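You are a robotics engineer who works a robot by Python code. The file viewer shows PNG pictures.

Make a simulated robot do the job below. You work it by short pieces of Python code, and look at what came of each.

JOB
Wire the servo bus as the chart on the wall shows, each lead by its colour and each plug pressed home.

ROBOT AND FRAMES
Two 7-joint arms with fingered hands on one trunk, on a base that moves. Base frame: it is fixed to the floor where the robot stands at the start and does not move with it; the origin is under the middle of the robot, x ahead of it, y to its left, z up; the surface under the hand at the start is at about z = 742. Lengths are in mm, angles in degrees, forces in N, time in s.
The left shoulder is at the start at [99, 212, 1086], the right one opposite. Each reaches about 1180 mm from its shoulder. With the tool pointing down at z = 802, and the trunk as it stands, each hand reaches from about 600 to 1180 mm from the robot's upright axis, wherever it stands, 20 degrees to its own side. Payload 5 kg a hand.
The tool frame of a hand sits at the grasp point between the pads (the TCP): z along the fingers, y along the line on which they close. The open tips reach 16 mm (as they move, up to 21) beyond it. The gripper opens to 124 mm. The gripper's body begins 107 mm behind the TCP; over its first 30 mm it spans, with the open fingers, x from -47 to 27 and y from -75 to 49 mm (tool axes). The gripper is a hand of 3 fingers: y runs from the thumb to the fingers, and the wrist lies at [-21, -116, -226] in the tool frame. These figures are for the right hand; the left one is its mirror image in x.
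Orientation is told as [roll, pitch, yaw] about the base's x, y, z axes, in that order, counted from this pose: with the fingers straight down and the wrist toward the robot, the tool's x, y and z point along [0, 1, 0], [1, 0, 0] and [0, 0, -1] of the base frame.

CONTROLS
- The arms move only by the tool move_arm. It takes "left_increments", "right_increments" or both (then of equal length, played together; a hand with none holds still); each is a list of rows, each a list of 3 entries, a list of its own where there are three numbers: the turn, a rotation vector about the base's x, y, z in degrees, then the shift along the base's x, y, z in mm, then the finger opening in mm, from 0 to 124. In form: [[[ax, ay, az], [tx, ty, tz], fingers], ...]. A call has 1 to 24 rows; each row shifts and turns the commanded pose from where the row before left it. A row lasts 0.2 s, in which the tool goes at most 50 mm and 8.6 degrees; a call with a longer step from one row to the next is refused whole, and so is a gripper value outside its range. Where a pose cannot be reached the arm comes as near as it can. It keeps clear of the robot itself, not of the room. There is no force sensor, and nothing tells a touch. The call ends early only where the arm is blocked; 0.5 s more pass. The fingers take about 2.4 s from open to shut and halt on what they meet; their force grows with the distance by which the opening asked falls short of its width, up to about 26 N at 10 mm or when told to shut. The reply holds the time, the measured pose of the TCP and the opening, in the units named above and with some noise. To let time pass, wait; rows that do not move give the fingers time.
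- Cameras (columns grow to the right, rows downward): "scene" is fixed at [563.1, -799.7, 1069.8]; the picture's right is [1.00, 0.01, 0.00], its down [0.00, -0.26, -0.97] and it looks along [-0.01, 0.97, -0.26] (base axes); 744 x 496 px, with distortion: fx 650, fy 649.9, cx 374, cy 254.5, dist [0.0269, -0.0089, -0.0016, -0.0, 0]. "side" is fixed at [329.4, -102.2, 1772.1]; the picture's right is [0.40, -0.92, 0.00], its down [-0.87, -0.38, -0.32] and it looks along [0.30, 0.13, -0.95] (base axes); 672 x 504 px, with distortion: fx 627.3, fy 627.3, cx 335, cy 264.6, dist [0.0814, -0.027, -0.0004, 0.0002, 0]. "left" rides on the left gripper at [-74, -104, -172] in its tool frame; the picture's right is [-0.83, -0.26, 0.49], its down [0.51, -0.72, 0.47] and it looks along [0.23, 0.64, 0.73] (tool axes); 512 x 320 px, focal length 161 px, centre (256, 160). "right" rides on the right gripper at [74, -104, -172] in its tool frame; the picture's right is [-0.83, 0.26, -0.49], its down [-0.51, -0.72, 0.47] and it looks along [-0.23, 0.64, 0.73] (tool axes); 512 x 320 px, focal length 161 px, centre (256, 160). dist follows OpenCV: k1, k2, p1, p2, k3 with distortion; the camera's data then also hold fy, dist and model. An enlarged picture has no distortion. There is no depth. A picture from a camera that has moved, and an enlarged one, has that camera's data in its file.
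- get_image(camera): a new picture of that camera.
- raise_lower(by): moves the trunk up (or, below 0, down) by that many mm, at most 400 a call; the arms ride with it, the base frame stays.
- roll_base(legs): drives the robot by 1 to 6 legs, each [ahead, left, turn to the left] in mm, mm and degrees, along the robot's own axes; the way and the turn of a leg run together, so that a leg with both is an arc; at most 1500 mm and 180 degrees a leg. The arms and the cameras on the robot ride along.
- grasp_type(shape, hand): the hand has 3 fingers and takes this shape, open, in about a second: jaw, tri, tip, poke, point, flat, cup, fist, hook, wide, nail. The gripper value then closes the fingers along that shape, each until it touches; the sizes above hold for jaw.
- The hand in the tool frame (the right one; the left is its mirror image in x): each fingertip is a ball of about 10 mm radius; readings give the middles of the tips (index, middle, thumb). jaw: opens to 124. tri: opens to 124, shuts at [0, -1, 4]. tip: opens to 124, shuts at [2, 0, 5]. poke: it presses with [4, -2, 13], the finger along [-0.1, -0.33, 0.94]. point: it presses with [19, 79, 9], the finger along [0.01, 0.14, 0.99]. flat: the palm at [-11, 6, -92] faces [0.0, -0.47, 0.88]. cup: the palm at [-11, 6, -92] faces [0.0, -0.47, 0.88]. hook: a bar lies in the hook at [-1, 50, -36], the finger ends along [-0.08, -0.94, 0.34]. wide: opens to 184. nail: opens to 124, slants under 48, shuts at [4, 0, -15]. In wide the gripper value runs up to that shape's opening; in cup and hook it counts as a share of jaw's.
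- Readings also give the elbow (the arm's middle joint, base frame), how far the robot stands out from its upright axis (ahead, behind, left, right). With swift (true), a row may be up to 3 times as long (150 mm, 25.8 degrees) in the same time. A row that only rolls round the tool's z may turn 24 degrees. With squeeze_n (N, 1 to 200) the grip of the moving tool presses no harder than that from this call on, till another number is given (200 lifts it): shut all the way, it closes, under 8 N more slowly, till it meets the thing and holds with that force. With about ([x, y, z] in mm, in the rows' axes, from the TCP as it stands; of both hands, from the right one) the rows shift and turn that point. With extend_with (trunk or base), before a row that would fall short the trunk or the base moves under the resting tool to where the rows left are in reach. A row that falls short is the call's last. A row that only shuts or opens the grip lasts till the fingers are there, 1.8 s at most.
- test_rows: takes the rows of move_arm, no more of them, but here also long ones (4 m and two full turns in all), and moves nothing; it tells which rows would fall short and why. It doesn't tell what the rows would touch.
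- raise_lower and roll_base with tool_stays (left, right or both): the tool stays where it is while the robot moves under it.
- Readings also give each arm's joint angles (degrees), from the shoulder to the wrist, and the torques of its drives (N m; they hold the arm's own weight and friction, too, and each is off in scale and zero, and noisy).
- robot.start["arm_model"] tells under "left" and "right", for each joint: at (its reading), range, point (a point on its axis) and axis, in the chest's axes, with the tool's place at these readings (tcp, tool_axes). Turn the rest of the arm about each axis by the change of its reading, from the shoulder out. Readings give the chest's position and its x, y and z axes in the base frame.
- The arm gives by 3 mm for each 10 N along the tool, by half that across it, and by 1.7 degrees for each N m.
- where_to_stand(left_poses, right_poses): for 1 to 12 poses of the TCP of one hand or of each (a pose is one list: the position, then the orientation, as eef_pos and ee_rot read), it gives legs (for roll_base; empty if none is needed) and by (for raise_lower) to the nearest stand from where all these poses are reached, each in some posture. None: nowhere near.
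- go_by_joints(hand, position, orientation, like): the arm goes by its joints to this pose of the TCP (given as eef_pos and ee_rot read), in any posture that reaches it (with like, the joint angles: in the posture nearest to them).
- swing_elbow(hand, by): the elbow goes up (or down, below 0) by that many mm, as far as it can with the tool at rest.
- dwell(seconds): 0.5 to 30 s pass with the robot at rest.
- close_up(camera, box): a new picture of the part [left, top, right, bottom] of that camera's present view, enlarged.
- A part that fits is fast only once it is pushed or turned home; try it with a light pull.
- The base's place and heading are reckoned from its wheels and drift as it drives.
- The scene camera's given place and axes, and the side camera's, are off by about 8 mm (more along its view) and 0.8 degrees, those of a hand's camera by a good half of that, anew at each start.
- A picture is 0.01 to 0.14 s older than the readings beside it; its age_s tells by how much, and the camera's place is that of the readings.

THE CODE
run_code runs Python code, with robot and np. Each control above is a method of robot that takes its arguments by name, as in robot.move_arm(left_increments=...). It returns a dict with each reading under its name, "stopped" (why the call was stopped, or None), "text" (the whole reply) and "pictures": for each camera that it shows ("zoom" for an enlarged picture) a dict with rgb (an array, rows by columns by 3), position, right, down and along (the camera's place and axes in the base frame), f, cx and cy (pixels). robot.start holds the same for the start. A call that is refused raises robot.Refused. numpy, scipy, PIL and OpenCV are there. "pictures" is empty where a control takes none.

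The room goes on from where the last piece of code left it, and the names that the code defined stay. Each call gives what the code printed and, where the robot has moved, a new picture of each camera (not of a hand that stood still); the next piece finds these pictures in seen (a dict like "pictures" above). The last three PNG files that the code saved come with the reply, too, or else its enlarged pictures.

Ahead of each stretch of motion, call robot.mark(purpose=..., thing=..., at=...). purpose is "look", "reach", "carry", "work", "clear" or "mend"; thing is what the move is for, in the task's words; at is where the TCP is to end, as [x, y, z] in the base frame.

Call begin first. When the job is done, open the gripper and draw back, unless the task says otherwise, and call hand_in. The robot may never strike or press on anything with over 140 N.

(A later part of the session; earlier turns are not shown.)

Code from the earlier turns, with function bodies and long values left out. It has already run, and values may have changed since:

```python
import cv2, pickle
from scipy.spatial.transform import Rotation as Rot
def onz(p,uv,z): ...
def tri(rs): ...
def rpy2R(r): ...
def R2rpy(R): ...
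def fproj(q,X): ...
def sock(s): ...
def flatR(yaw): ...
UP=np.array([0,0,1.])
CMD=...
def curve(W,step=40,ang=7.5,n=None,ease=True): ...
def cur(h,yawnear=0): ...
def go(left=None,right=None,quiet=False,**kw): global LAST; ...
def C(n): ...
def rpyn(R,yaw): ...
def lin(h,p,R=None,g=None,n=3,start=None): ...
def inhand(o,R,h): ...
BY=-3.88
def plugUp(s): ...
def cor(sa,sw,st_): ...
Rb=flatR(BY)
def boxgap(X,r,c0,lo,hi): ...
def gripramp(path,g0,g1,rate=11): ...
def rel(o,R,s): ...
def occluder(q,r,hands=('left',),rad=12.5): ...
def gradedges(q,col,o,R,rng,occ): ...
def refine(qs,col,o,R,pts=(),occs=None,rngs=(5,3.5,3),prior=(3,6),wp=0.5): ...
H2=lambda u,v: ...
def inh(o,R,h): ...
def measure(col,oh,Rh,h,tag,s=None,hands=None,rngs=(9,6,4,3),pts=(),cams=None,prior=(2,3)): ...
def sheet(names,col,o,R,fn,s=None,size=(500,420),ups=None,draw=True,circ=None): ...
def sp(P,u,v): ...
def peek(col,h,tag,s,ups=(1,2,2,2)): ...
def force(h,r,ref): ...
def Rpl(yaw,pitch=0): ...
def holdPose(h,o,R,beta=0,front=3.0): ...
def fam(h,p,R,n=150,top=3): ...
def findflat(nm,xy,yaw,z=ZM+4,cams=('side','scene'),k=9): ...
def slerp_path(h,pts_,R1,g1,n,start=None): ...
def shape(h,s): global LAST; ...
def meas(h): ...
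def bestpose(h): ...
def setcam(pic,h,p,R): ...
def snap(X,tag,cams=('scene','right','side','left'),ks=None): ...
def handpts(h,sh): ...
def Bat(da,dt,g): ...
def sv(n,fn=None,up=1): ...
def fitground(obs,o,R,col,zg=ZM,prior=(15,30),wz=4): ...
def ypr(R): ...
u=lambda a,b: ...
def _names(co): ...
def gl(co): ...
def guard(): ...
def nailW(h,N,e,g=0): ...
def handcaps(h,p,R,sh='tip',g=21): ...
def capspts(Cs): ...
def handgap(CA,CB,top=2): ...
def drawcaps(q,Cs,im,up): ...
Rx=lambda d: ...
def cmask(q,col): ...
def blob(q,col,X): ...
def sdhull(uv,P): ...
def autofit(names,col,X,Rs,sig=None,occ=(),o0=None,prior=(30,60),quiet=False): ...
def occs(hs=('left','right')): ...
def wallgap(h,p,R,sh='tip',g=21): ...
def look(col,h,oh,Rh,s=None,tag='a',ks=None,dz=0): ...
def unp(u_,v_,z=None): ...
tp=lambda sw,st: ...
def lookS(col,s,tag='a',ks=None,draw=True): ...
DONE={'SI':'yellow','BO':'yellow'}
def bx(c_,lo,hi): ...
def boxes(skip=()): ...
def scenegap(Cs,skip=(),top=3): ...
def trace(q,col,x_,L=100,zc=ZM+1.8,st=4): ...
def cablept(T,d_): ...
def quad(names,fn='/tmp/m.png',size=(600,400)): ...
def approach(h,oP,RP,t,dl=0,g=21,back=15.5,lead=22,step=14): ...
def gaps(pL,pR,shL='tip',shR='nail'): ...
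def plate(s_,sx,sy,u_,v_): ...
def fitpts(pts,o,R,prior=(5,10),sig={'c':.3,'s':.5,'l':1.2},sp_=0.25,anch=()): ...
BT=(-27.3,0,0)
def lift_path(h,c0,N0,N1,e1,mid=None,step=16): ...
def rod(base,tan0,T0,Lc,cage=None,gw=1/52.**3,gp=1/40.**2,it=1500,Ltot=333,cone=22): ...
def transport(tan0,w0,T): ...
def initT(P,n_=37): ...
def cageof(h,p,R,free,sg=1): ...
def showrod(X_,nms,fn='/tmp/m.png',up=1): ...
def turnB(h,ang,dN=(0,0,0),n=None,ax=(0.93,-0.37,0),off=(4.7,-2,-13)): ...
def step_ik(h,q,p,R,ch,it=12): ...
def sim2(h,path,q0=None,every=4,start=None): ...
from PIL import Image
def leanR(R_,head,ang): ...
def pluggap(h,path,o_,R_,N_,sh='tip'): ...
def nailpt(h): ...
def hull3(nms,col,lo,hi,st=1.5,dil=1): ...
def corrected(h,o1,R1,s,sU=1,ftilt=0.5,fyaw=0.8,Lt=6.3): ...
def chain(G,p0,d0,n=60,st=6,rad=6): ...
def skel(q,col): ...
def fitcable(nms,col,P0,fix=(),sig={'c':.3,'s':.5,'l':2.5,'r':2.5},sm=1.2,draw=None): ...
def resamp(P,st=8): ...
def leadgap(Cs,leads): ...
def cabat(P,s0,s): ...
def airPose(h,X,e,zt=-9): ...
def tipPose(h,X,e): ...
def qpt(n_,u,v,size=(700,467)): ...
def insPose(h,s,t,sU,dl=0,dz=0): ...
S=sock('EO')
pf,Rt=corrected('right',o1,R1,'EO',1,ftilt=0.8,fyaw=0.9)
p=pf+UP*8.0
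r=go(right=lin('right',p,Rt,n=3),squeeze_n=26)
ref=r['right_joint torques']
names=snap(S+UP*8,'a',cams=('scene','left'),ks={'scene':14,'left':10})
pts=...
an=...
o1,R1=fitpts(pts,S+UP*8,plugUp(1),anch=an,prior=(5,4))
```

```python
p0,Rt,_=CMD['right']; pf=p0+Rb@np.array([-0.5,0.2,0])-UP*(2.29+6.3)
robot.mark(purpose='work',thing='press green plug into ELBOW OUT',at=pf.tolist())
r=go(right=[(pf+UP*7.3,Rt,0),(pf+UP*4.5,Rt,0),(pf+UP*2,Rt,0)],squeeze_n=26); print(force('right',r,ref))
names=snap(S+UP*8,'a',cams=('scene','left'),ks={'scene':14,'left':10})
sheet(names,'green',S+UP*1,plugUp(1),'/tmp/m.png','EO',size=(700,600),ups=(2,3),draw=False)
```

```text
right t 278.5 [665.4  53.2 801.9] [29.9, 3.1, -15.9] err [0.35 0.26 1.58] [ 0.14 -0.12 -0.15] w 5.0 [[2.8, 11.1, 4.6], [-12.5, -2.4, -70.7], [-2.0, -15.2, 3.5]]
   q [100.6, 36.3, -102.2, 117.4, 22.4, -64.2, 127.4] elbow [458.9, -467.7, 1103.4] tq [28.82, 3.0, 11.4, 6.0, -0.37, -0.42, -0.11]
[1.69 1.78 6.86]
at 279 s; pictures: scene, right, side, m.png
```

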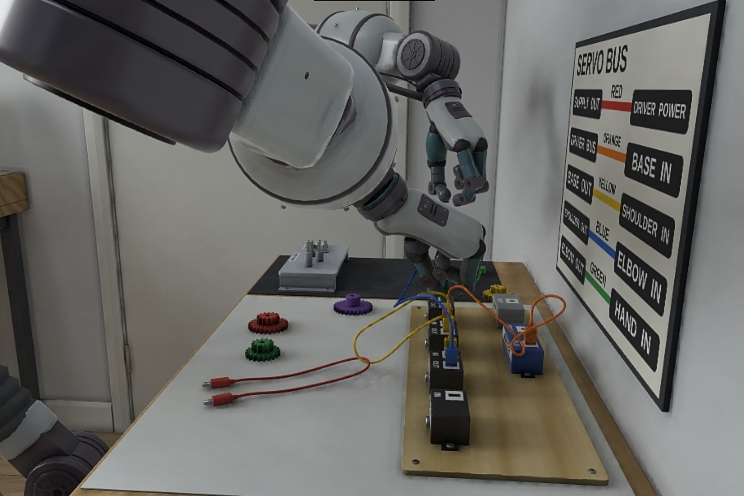

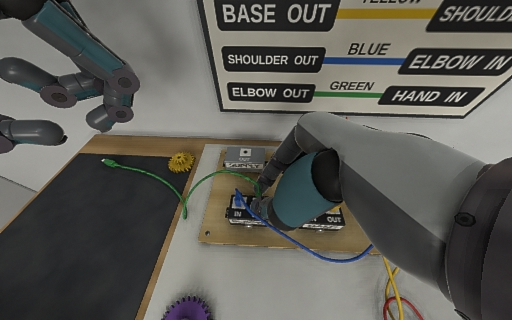

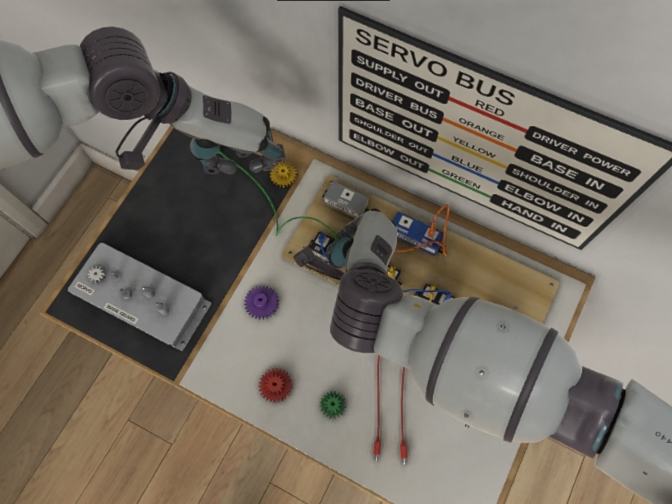

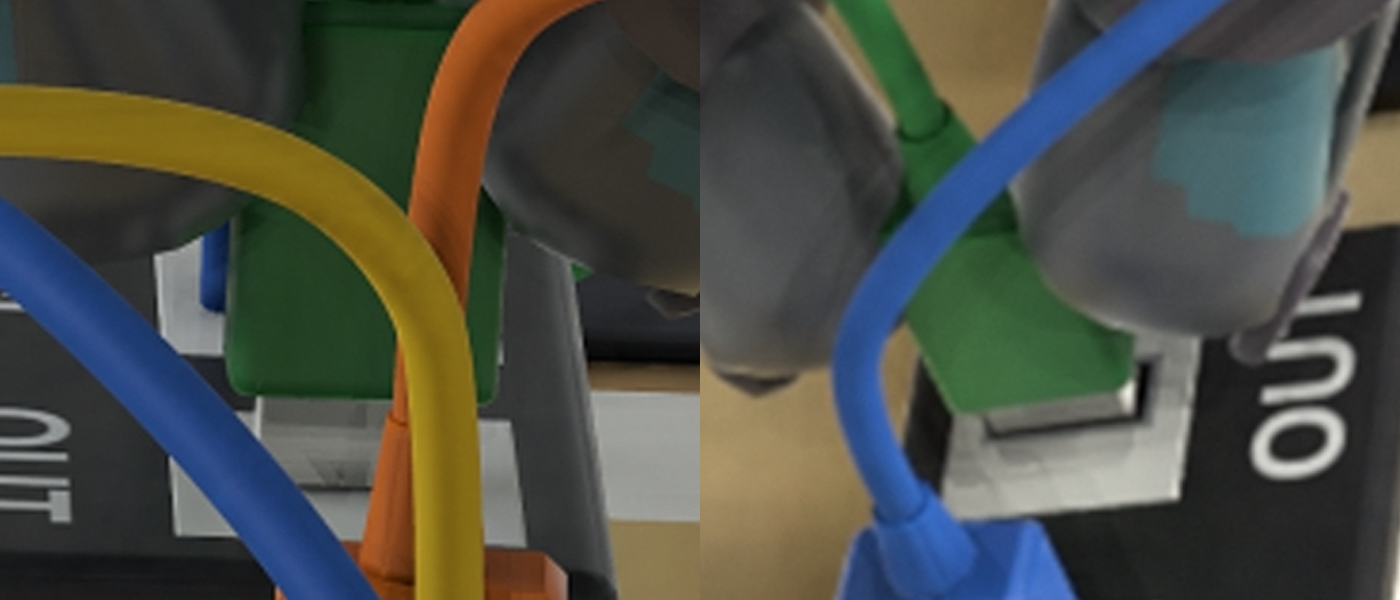

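```python
robot.mark(purpose='work',thing='press green plug home in ELBOW OUT',at=pf.tolist())
d=np.array([-0.7,0.3,0])
r=go(right=[(pf-UP*2+d*.5,Rt,0),(pf-UP*6.5+d,Rt,0),(pf-UP*11+d*1.3,Rt,0)],squeeze_n=26); print(force('right',r,ref))
names=snap(S+UP*8,'a',cams=('scene','left'),ks={'scene':14,'left':10})
sheet(names,'green',S+UP*1,plugUp(1),'/tmp/m.png','EO',size=(700,600),ups=(2,3),draw=False)
```

```text
right t 279.4 [663.9  53.4 796.6] [30.2, 2.8, -15.7] err [-0.24  0.07  9.28] [ 0.34 -0.49  0.04] w 5.2 [[2.8, 11.1, 4.6], [-12.5, -2.4, -70.7], [-2.0, -15.2, 3.5]]
   q [100.2, 36.2, -102.6, 117.0, 21.4, -63.7, 128.0] elbow [458.1, -463.9, 1100.2] tq [23.87, 2.64, 6.33, 4.02, 0.85, -0.63, -0.49]
[ 0.26 -0.26 16.88]
at 279 s; pictures: scene, right, side, m.png
```

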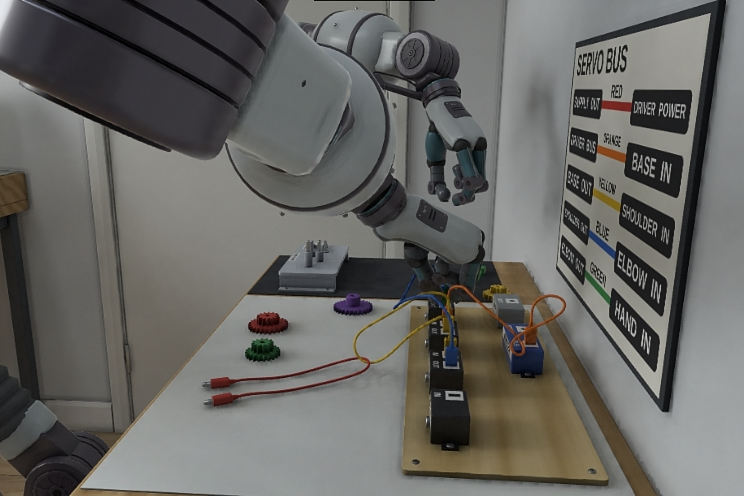

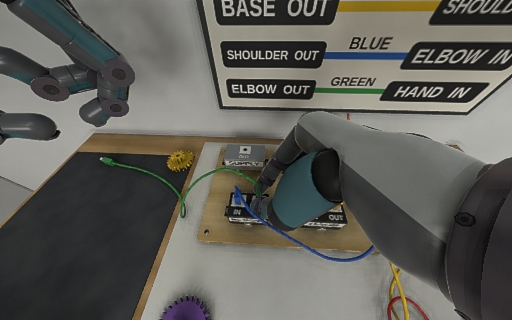

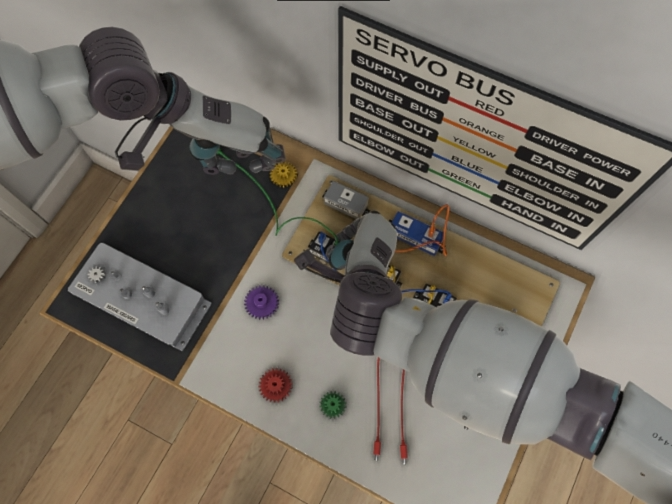

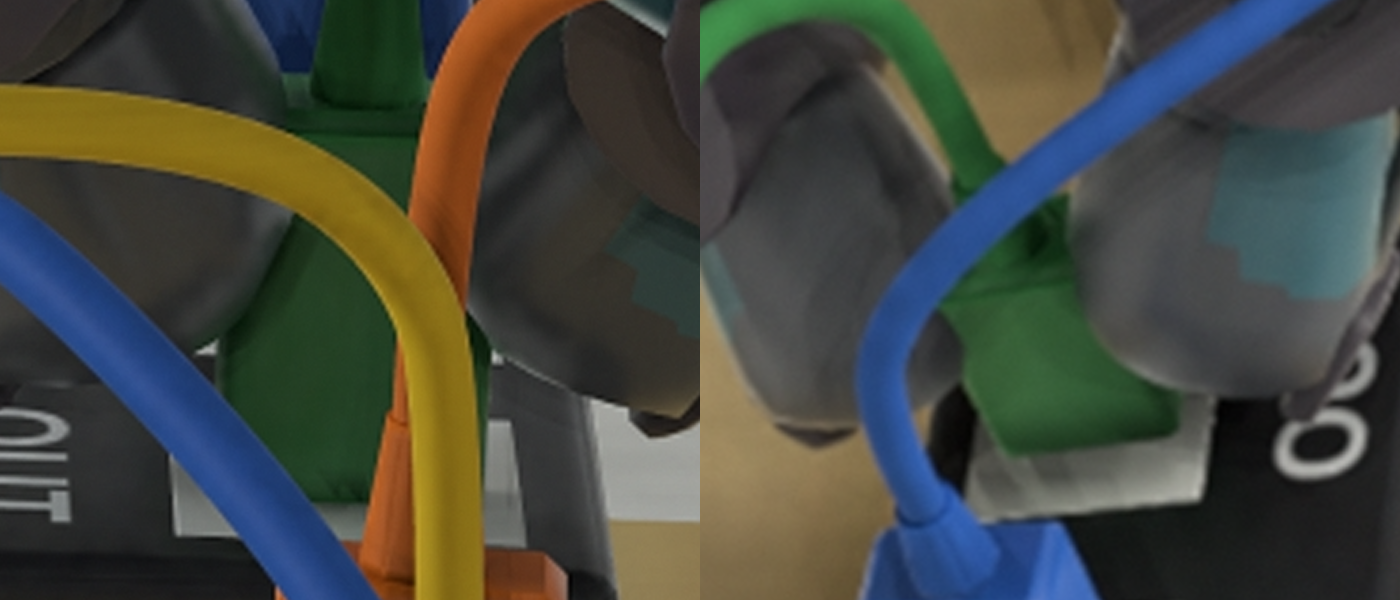

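```python
pp=np.array([664.3,53.4,800.0])
robot.mark(purpose='work',thing='light pull on green plug in ELBOW OUT',at=pp.tolist())
r=go(right=[(pp-UP*6,Rt,0),(pp,Rt,0)],squeeze_n=26); print(force('right',r,ref))
names=snap(S+UP*8,'a',cams=('scene','left'),ks={'scene':14,'left':10})
sheet(names,'green',S+UP*1,plugUp(1),'/tmp/m.png','EO',size=(700,600),ups=(2,3),draw=False)
nm=snap(np.array([710,270,745.]),'b',cams=('side','left','right','scene'),ks={'side':4,'left':2.0,'right':2.6,'scene':6}); quad(nm,'/tmp/b.png',size=(700,480))
```

```text
right t 280.3 [663.9  54.9 798.7] [29.7, 3.1, -15.9] err [-0.4  1.5 -1.3] [-0.06 -0.07 -0.14] w 4.6 [[2.9, 10.6, 6.2], [-12.5, -2.4, -70.7], [-2.0, -13.8, 3.7]]
   q [100.4, 36.2, -102.2, 117.5, 22.2, -64.5, 127.5] elbow [462.6, -466.6, 1102.4] tq [34.79, 0.15, 16.5, 9.85, -1.51, 0.37, 0.14]
[ 4.32  0.3  -4.36]
at 280 s; pictures: scene, side, m.png, b.png
```

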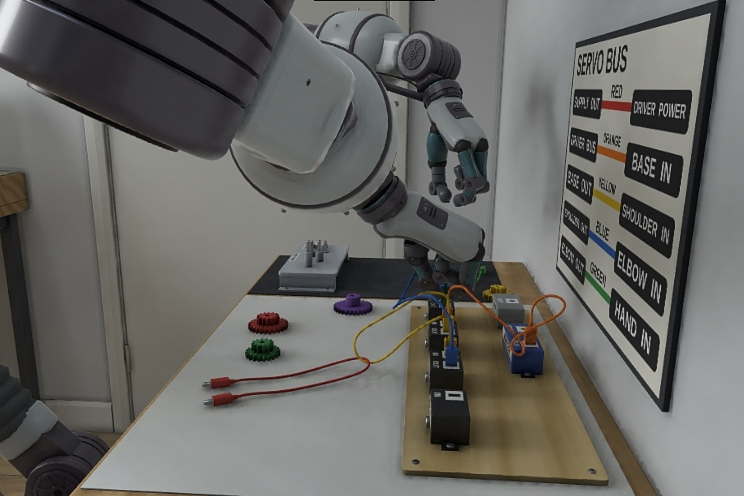

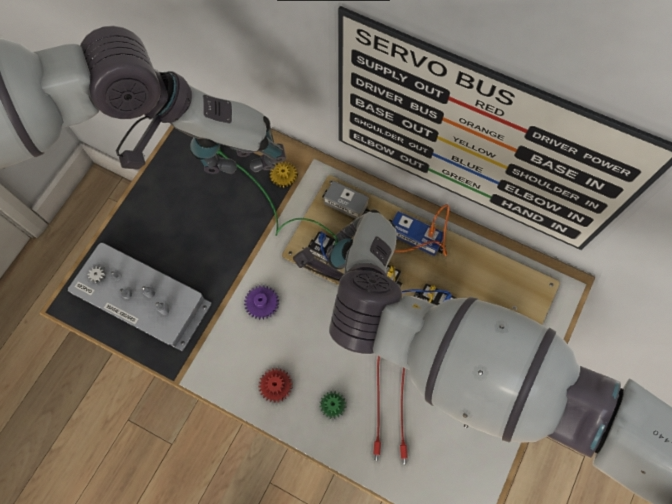

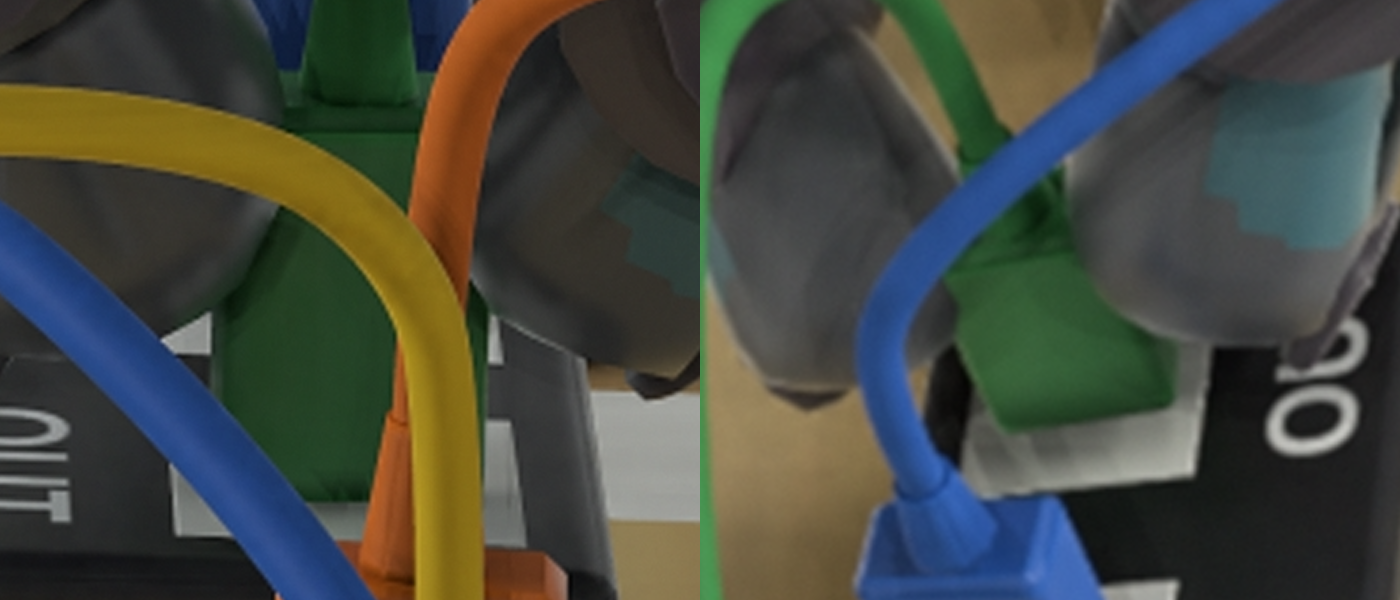

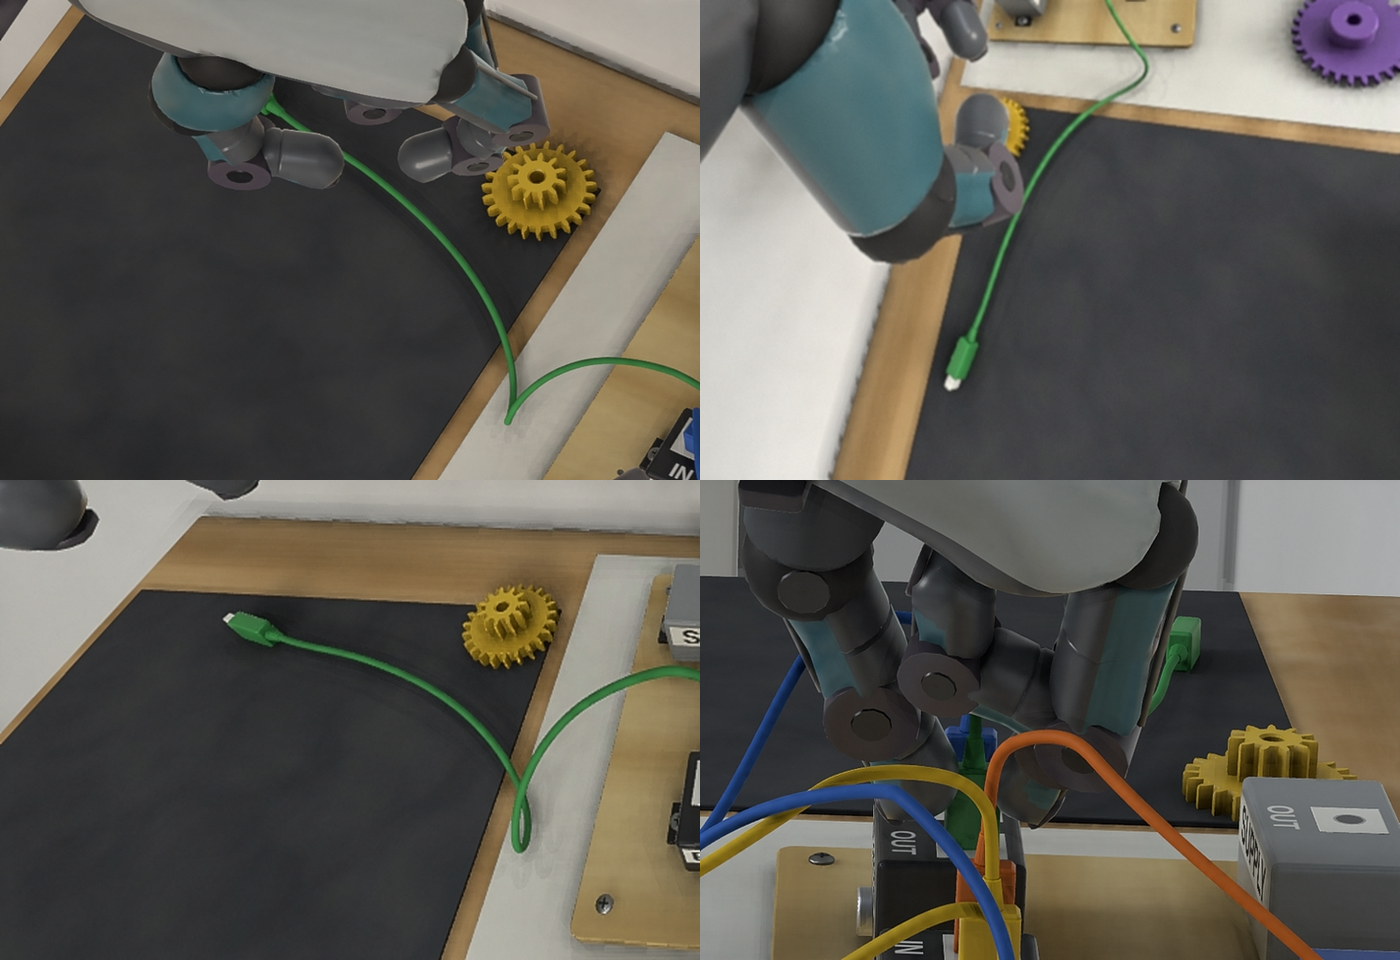

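```python
DONE['EO']='green'
p0=np.array([664.2,53.8,798.8]); e0=R2rpy(Rt); u_=np.array([0,-0.42,0.91])
pr=[(p0,Rt,22),(p0+u_*8,Rt,22),(p0+u_*20,Rt,22)]+curve([[*(p0+u_*20),*e0,22],[676,36,848,27,3,-10,22],[684,36,890,20,4,6,23]],step=20,ease=False)
robot.mark(purpose='clear',thing='green plug in ELBOW OUT',at=pr[-1][0].tolist())
r=go(right=pr)
nm=snap(np.array([715,265,750.]),'b',cams=('side','left','right','scene'),ks={'side':4,'left':2.0,'right':2.6,'scene':6}); quad(nm,'/tmp/b.png',size=(700,480))
```

```text
right t 282.2 [684.1  36.8 889.7] [20.0, 3.4, 5.8] err [ 0.1  0.8 -0.3] [ 0.06 -0.6  -0.2 ] w 23.5 [[1.3, 21.3, 4.8], [-12.0, -5.6, -57.5], [-0.1, -22.5, 3.5]]
   q [117.1, 38.4, -105.7, 115.6, 47.9, -52.5, 95.4] elbow [471.0, -480.8, 1215.4] tq [35.43, 0.67, 16.82, 3.39, -0.79, 0.42, 0.15]
at 282 s; pictures: scene, right, side, b.png
```

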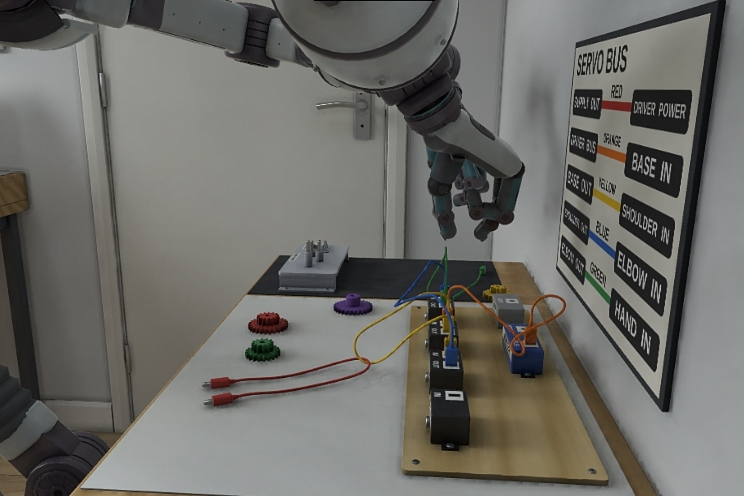

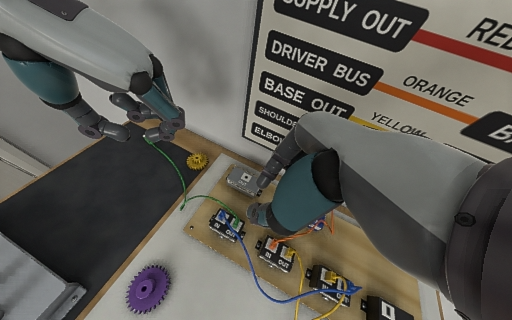

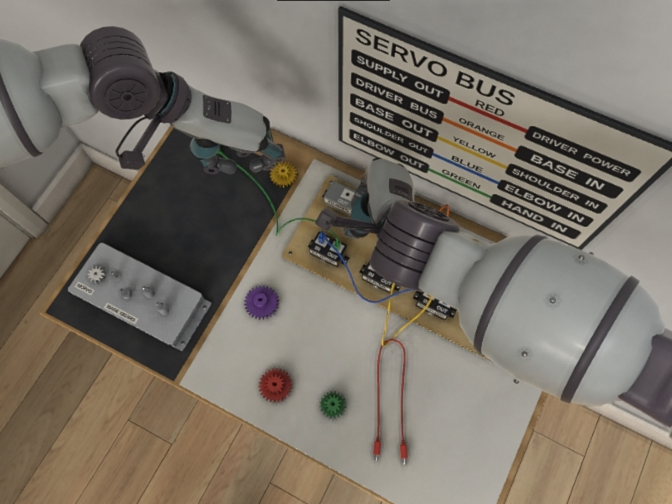

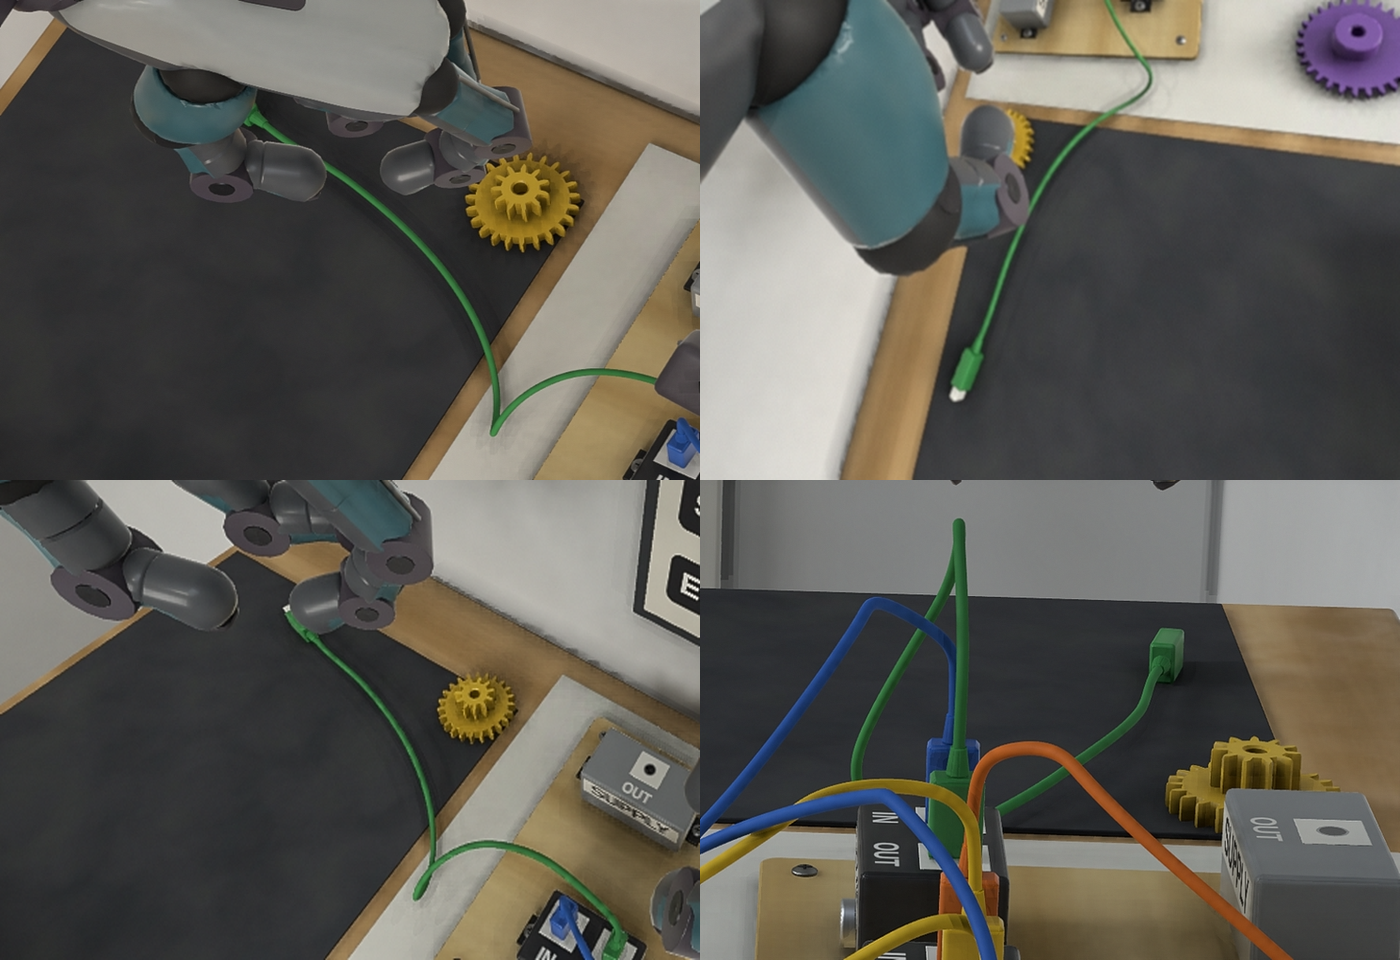

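```python
sz=(700,480)
Xb=tri([qpt('s_b',268,128,sz),qpt('l_b',977,343,sz),qpt('c_b',1156,676,sz)])[0]; Xf=tri([qpt('l_b',960,388,sz),qpt('c_b',1169,642,sz)])[0]; print(Xb,Xf)
q=C('s_b'); H,W_=q['rgb'].shape[:2]
P0=[Xb]+[onz(q,np.array([u*W_/700,v*H/480]),746) for u,v in [(330,170),(400,225),(460,290),(490,360),(496,420)]]+[[640,152,770],[645,140,810],[655,120,848],[663,92,862],[664,65,843],sock('EO')+UP*27]
CG=fitcable(nm,'green',resamp(np.array(P0),9),fix=[(0,Xb),(-1,sock('EO')+UP*27)],draw='/tmp/m.png')
sG=27+np.r_[0,np.cumsum(np.linalg.norm(np.diff(CG,axis=0),axis=1))]; print(np.c_[sG,CG].round(0).tolist())
```

```text
[757.19 327.13 746.09] [764.05 352.32 749.9 ]
shifts [-0.1 -0.  -0.9 -0.2 -0.1  1.7  0.1 -0. ]
[[27.0, 757.0, 327.0, 746.0], [36.0, 754.0, 319.0, 748.0], [45.0, 751.0, 310.0, 749.0], [54.0, 749.0, 301.0, 749.0], [64.0, 747.0, 292.0, 749.0], [72.0, 745.0, 284.0, 749.0], [81.0, 742.0, 276.0, 749.0], [89.0, 739.0, 268.0, 749.0], [98.0, 736.0, 260.0, 750.0], [106.0, 733.0, 252.0, 750.0], [115.0, 729.0, 244.0, 751.0], [124.0, 725.0, 236.0, 751.0], [133.0, 721.0, 228.0, 751.0], [142.0, 717.0, 220.0, 751.0], [151.0, 712.0, 213.0, 751.0], [160.0, 707.0, 206.0, 750.0], [168.0, 701.0, 200.0, 749.0], [176.0, 696.0, 194.0, 748.0], [184.0, 690.0, 188.0, 747.0], [192.0, 684.0, 183.0, 746.0], [199.0, 678.0, 179.0, 747.0], [208.0, 672.0, 174.0, 749.0], [216.0, 665.0, 170.0, 753.0], [225.0, 659.0, 167.0, 759.0], [234.0, 654.0, 164.0, 766.0], [242.0, 652.0, 161.0, 773.0], [251.0, 652.0, 158.0, 781.0], [259.0, 653.0, 155.0, 789.0], [268.0, 656.0, 152.0, 796.0], [277.0, 659.0, 148.0, 804.0], [285.0, 662.0, 143.0, 810.0], [293.0, 664.0, 138.0, 816.0], [301.0, 666.0, 133.0, 822.0], [308.0, 667.0, 128.0, 827.0], [316.0, 668.0, 122.0, 831.0], [323.0, 668.0, 117.0, 836.0], [330.0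, 667.0, 112.0, 841.0], [337.0, 667.0, 106.0, 845.0], [344.0, 666.0, 101.0, 849.0], [351.0, 665.0, 94.0, 851.0], [358.0, 665.0, 87.0, 852.0], [365.0, 664.0, 80.0, 850.0], [373.0, 664.0, 73.0, 846.0], [382.0, 663.0, 67.0, 840.0], [390.0, 663.0, 62.0, 833.0], [400.0, 663.0, 58.0, 825.0], [409.0, 663.0, 57.0, 815.0], [420.0, 663.0, 57.0, 805.0]]
at 282 s; pictures: m.png
```

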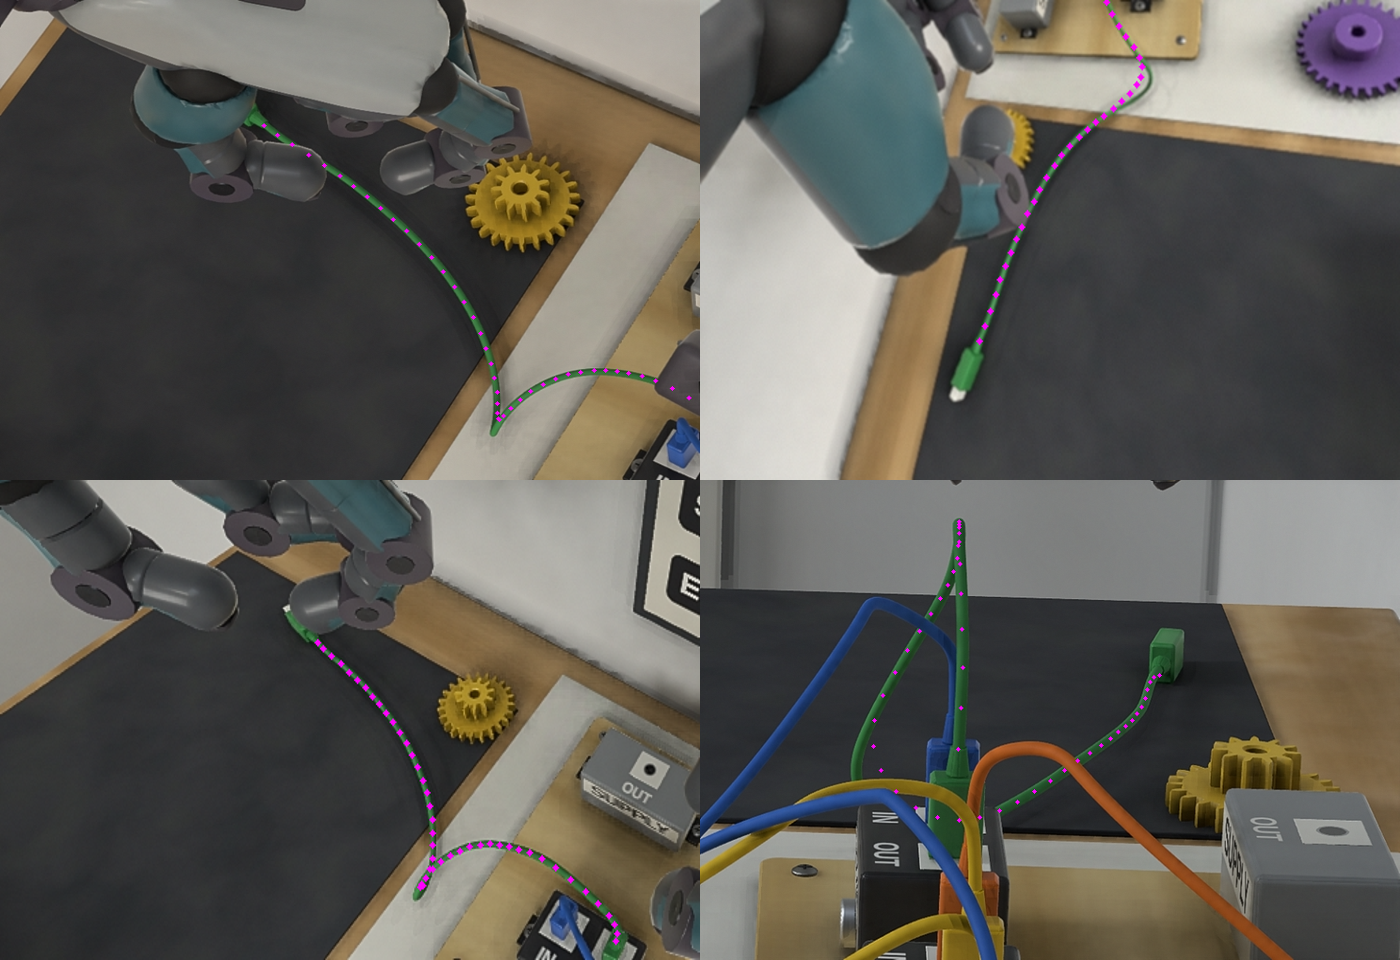

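```python
from scipy.optimize import minimize
def ptrans(P,w0):
    T=np.diff(P,axis=0); T/=np.linalg.norm(T,axis=1)[:,None]; w=w0-T[0]*(w0@T[0]); w/=np.linalg.norm(w)
    for a_,b_ in zip(T[:-1],T[1:]):
        v=np.cross(a_,b_); s_=np.linalg.norm(v)
        if s_>1e-9: w=Rot.from_rotvec(v/s_*np.arctan2(s_,a_@b_)).apply(w)
    a_=T[-1]; return np.array([a_,w,np.cross(a_,w)]).T
def rollof(R_):
    e=np.array(ypr(R_)); e[2]=(e[2]+90)%180-90; return e.round(0)
def rod(P,base,pin=None,gl=0.9e-6,mp=5.5e-4,obst=(),it=300):
    """P from the socket's boot to the plug's boot; pin=(index, point, direction)"""
    n=len(P); l=rodl; 
    def E(x_):
        Q=np.vstack([base-UP*l,base,x_.reshape(-1,3)]); g=np.zeros_like(Q); D=np.diff(Q,axis=0); L=np.linalg.norm(D,axis=1)
        e=.5*.3*((L-l)**2).sum(); f=.3*((L-l)/L)[:,None]*D; g[1:]+=f; g[:-1]-=f
        K=np.diff(Q,2,axis=0); e+=.5*(K**2).sum()/l**3; f=K/l**3; g[2:]+=f; g[1:-1]-=2*f; g[:-2]+=f
        e+=gl*l*Q[:,2].sum(); g[:,2]+=gl*l
        u=15/l; e+=mp*(Q[-1,2]*(1+u)-Q[-2,2]*u); g[-1,2]+=mp*(1+u); g[-2,2]-=mp*u
        d=np.maximum(744-Q[:,2],0); e+=.005*(d**2).sum(); g[:,2]-=.01*d
        for O in obst:
            V=Q[:,None]-O[None]; r_=np.linalg.norm(V,axis=2); d=np.maximum(8-r_,0); e+=.001*(d**2).sum(); g-=(.002*d/r_)[:,:,None].__mul__(V).sum(1)
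        if pin:
            i,X_,dv=pin; v=Q[i+1]-X_; e+=.02*v@v; g[i+1]+=.04*v
            nrm=np.array([-dv[1],dv[0],0]); c_=(Q[i+2]-Q[i])@nrm; e+=.001*c_**2; g[i+2]+=.002*c_*nrm; g[i]-=.002*c_*nrm
        return e*1e3,g[2:].ravel()*1e3
    s_=minimize(E,P[1:].ravel(),jac=True,method='L-BFGS-B',options={'maxiter':it,'maxcor':30,'ftol':1e-14})
    return np.vstack([base,s_.x.reshape(-1,3)])
Pg=resamp(CG[::-1],10); rodl=400/(len(Pg)-1); print(len(Pg),rodl,rollof(ptrans(Pg,flatR(BY)[:,0])))
ip=len(Pg)-1-int(round(67/rodl)); base=sock('EO')+UP*27
def simlift(Ns,Hs,steps=10):
    P=Pg.copy(); Ns=np.array(Ns,float); u=np.linspace(0,len(Ns)-1,steps*(len(Ns)-1)+1)[1:]
    for v in u:
        N_=np.array([np.interp(v,range(len(Ns)),Ns[:,i]) for i in range(3)]); h_=np.interp(v,range(len(Ns)),Hs); P=rod(P,base,(ip,N_,flatR(h_)[:,0]),it=250)
    P=rod(P,base,(ip,N_,flatR(h_)[:,0]),it=2500); R_=ptrans(P,flatR(BY)[:,0]); return P,P[-1]+R_[:,0]*27,R_
import time; t0=time.time(); out={}
for key,Ns,Hs in [('same',[Pg[ip],[720,262,820],[606,205,848]],[69,50,-40]),('h0',[Pg[ip],[720,262,820],[610,230,848]],[69,50,0]),('over',[Pg[ip],[720,240,840],[690,100,920],[640,-40,915]],[69,40,-40,-70]),('matside',[Pg[ip],[720,262,830],[600,170,900],[575,-10,900]],[69,40,-50,-70])]:
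    P,f_,R_=simlift(Ns,Hs,steps=6); out[key]=P; print(key,f_.round(0),rollof(R_),round(time.time()-t0))
    print(P[::4].round(0).tolist())
```

```text
40 10.256410256410257 [ 69.  11. -57.]
same [616. 208. 750.] [ 23.  84. -45.] 3
[[663.0, 57.0, 805.0], [674.0, 82.0, 833.0], [687.0, 119.0, 844.0], [695.0, 159.0, 853.0], [694.0, 197.0, 868.0], [677.0, 227.0, 888.0], [641.0, 234.0, 902.0], [609.0, 218.0, 886.0], [606.0, 205.0, 848.0], [611.0, 205.0, 807.0]]
h0 [655. 228. 762.] [-2. 72. 89.] 6
[[663.0, 57.0, 805.0], [659.0, 87.0, 828.0], [641.0, 119.0, 814.0], [611.0, 137.0, 792.0], [576.0, 156.0, 785.0], [548.0, 180.0, 800.0], [544.0, 206.0, 830.0], [571.0, 224.0, 853.0], [610.0, 230.0, 848.0], [636.0, 229.0, 817.0]]
over [648. -61. 819.] [-66.  82.  44.] 11
[[663.0, 57.0, 805.0], [664.0, 67.0, 844.0], [664.0, 85.0, 881.0], [659.0, 97.0, 920.0], [649.0, 87.0, 958.0], [639.0, 54.0, 978.0], [633.0, 15.0, 973.0], [635.0, -18.0, 949.0], [640.0, -40.0, 915.0], [645.0, -52.0, 876.0]]
matside [583. -27. 803.] [-63.  83.  76.] 15
[[663.0, 57.0, 805.0], [656.0, 70.0, 842.0], [639.0, 92.0, 872.0], [613.0, 111.0, 898.0], [583.0, 112.0, 925.0], [559.0, 87.0, 946.0], [553.0, 48.0, 949.0], [564.0, 13.0, 932.0], [575.0, -10.0, 900.0], [579.0, -21.0, 861.0]]
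at 282 s; pictures: none, as the robot has not moved
```

```python
rod.__defaults__=(None,0.5e-6,2.2e-4,(),300)
for key,Nf,hf in [('a',[590,-150,885],-55),('b',[620,-170,890],-60),('c',[690,-150,890],-60),('d',[570,-170,870],-45)]:
    P,f_,R_=simlift([Pg[ip],[725,250,850],[700,150,960],[665,0,985],Nf],[69,60,15,-35,hf],steps=5); out[key]=P; print(key,f_.round(0),rollof(R_)); print(P[::4].round(0).tolist())
X,d=cabat(CG,27,94); hd=np.degrees(np.arctan2(d[1],d[0])); print(X,hd)
eS=np.array([0,-3.8,hd-90]); pS,RS=airPose('left',X,eS,zt=-9); print(pS,scenegap(handcaps('left',pS,RS,'nail',20)))
cL=cur('left',-60); pathL=curve([cL,[*(pS+[-8,-5,75]),0,-3,hd-100,20],[*(pS+UP*16),*eS,20]],step=25,ang=7)
q_=sim2('left',pathL+[(pS,RS,20)])
N1=np.array([590,-150,885.]); head=-55
def eLean(head,ang): return rpyn(leanR(rpy2R([0,-3.8,head-90]),head,ang),head-90)
WL=[np.r_[pS+UP*14,eS,0],nailW('left',[730,255,820],eLean(62,8)),nailW('left',[700,160,950],eLean(20,25)),nailW('left',[655,10,975],eLean(-30,40)),nailW('left',N1,eLean(head,48))]
lp=[(pS+UP*7,RS,0),(pS+UP*14,RS,0)]+curve(WL,step=32,ang=7); print(len(lp)); sim2('left',lp,q0=q_)
print([scenegap(handcaps('left',p_[0],p_[1],'nail',10),top=1)[0] for p_ in lp])
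```

```text
a [ 627. -196.  808.] [-50.  60. -42.]
[[663.0, 57.0, 805.0], [668.0, 48.0, 844.0], [663.0, 17.0, 868.0], [639.0, -15.0, 863.0], [604.0, -34.0, 853.0], [568.0, -53.0, 858.0], [552.0, -84.0, 877.0], [565.0, -119.0, 892.0], [590.0, -150.0, 885.0], [608.0, -174.0, 857.0]]
b [ 662. -230.  827.] [-52.  51. -44.]
[[663.0, 57.0, 805.0], [668.0, 54.0, 845.0], [671.0, 29.0, 875.0], [662.0, -10.0, 874.0], [640.0, -41.0, 858.0], [611.0, -68.0, 849.0], [594.0, -102.0, 861.0], [600.0, -136.0, 883.0], [620.0, -170.0, 890.0], [639.0, -200.0, 871.0]]
c [ 722. -196.  810.] [-50.  63. -30.]
[[663.0, 57.0, 805.0], [666.0, 73.0, 842.0], [681.0, 76.0, 879.0], [691.0, 44.0, 898.0], [683.0, 4.0, 897.0], [671.0, -35.0, 898.0], [666.0, -76.0, 904.0], [673.0, -116.0, 904.0], [690.0, -150.0, 890.0], [705.0, -175.0, 861.0]]
d [ 646. -222.  898.] [-32.  -7. -81.]
[[663.0, 57.0, 805.0], [660.0, 33.0, 836.0], [650.0, -5.0, 835.0], [636.0, -39.0, 816.0], [618.0, -70.0, 796.0], [593.0, -101.0, 788.0], [570.0, -131.0, 802.0], [560.0, -152.0, 835.0], [570.0, -170.0, 870.0], [598.0, -192.0, 890.0]]
[737.56 263.49 749.52] 68.6628490002407
[741.   266.55 740.64] [(5, 'ygear', 'idx2'), (39, 'wall', 'mid1'), (97, 'board', 'idx1')]
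0 [697. 231. 879.] [102.  63. -86. 107.  90. -46. -16.] elb [ 313.  622. 1166.] (243, 150) 0.0
4 [734. 262. 813.] [ 96.  63. -87. 106.  61. -39.  22.] elb [ 306.  621. 1140.] (184, 165) 0.0
8 [741. 267. 741.] [ 89.  60. -86. 103.  44. -37.  40.] elb [ 310.  608. 1100.] (120, 171) 0.0
left worst (table, wall) [120 150] miss 0.0 joint step 11
26
0 [741. 267. 748.] [ 89.  60. -86. 104.  45. -38.  40.] elb [ 309.  609. 1104.] (126, 171) 0.0
4 [731. 254. 833.] [ 96.  62. -86. 112.  46. -46.  30.] elb [ 310.  619. 1140.] (196, 186) 0.0
8 [715. 197. 923.] [106.  62. -88. 118.  59. -45.   3.] elb [ 322.  619. 1178.] (266, 198) 0.0
12 [697. 130. 958.] [110.  60. -90. 120.  74. -38. -28.] elb [ 340.  609. 1193.] (288, 200) 0.0
16 [675.  55. 972.] [109.  56. -88. 118.  97. -36. -66.] elb [ 370.  586. 1184.] (285, 183) 0.0
20 [638. -50. 959.] [102.  46. -84. 114. 111. -41. -95.] elb [ 420.  530. 1139.] (250, 164) 0.0
24 [ 596. -145.  893.] [  95.   36.  -84.  109.  112.  -41. -110.] elb [ 453.  461. 1077.] (181, 164) 0.0
25 [ 592. -156.  885.] [  95.   34.  -85.  109.  112.  -41. -111.] elb [ 456.  453. 1070.] (173, 164) 0.0
left worst (table, wall) [126 162] miss 0.0 joint step 10
[(8, 'ygear', 'idx2'), (10, 'ygear', 'idx2'), (19, 'ygear', 'idx2'), (44, 'ygear', 'idx2'), (51, 'wall', 'mid1'), (57, 'wall', 'mid1'), (64, 'wall', 'mid1'), (71, 'wall', 'mid1'), (79, 'wall', 'mid1'), (87, 'wall', 'mid1'), (96, 'wall', 'mid1'), (106, 'wall', 'mid1'), (116, 'wall', 'mid1'), (127, 'wall', 'mid1'), (137, 'wall', 'mid1'), (142, 'wall', 'th1'), (142, 'wall', 'th1'), (143, 'wall', 'th1'), (146, 'wall', 'th1'), (151, 'wall', 'th1'), (150, 'bBI', 'th1'), (136, 'bBO', 'th1'), (121, 'bBO', 'th1'), (107, 'bSI', 'th1'), (88, 'bSI', 'th1'), (81, 'bSI', 'th1')]
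at 282 s; pictures: none, as the robot has not moved
```

```python
X,d=cabat(CG,27,91); hd=np.degrees(np.arctan2(d[1],d[0])); eS=np.array([0,-3.8,hd-90]); pS,RS=airPose('left',X,eS,zt=-10.5); print(pS)
cL=cur('left',-60); pathL=curve([cL,[*(pS+[-8,-5,75]),0,-3,hd-100,20],[*(pS+UP*20),*eS,20]],step=22,ang=6)
cR=cur('right'); pR=curve([cR,[675,-110,905,16,5,20,23],[655,-262,900,10,6,38,23]],step=38)
print(len(pathL),len(pR)); sim2('right',pR); print(gaps(pathL,pR,'nail','tip'))
robot.mark(purpose='reach',thing='green lead, second end',at=pS.tolist())
r=go(left=pathL,right=pR,squeeze_n=5)
nm=snap(X+UP*6,'a',cams=('scene','left','side'),ks={'scene':10,'left':5,'side':6})
ims=[]
for n_ in nm:
    q=C(n_); im=q['rgb'].copy()
    for X_ in CG[:16]: cv2.circle(im,tuple(np.round(fproj(q,X_)[0]).astype(int)),2,(255,255,0),-1)
    cv2.circle(im,tuple(np.round(fproj(q,X)[0]).astype(int)),4,(255,0,0),1)
    ims.append(np.array(Image.fromarray(im).resize((700,467))))
Image.fromarray(np.vstack([np.hstack(ims[:2]),np.hstack([ims[2],ims[2]*0])])).save('/tmp/m.png')
```

```text
[742.15 269.34 738.96]
9 10
0 [683.  16. 893.] [ 118.   41. -107.  116.   51.  -50.   91.] elb [ 460. -497. 1223.] (246, 173) 0.0
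4 [ 675. -116.  905.] [ 125.   54. -113.  116.   70.  -41.   56.] elb [ 380. -580. 1257.] (265, 148) 0.0
8 [ 657. -247.  901.] [ 128.   65. -115.  112.   92.  -41.   12.] elb [ 301. -634. 1255.] (280, 133) 0.0
9 [ 655. -262.  900.] [ 128.   67. -115.  112.   94.  -42.    7.] elb [ 292. -638. 1253.] (283, 132) 0.0
right worst (table, wall) [246 132] miss 0.0 joint step 11
[136, 180, 223, 267, 309, 348, 385, 417, 440, 452]
left t 284.7 [743.3 270.5 758.1] [-0.4, -4.0, -21.0] err [ 1.15  1.16 -0.86] [-0.44 -0.04 -0.15] w 18.8 [[-5.0, 18.1, -15.1], [11.7, -4.1, -57.9], [-2.7, -20.9, -16.3]]
   q [89.5, 61.1, -85.4, 104.1, 45.9, -38.2, 39.4] elbow [306.7, 614.7, 1108.0] tq [30.7, 8.8, 19.89, 1.39, -0.38, 0.53, -0.54]
right t 284.7 [ 655.4 -261.8  900.8] [10.0, 5.5, 38.0] err [0.4 0.2 0.8] [ 0.31 -0.39  0.  ] w 23.5 [[1.3, 21.3, 4.8], [-12.0, -5.6, -57.5], [-0.1, -22.5, 3.5]]
   q [128.0, 66.8, -115.3, 111.9, 94.6, -41.4, 6.5] elbow [290.5, -637.4, 1255.8] tq [29.01, -4.01, 16.27, 1.16, 0.14, 0.65, 0.15]
at 285 s; pictures: scene, right, left, side, m.png
```

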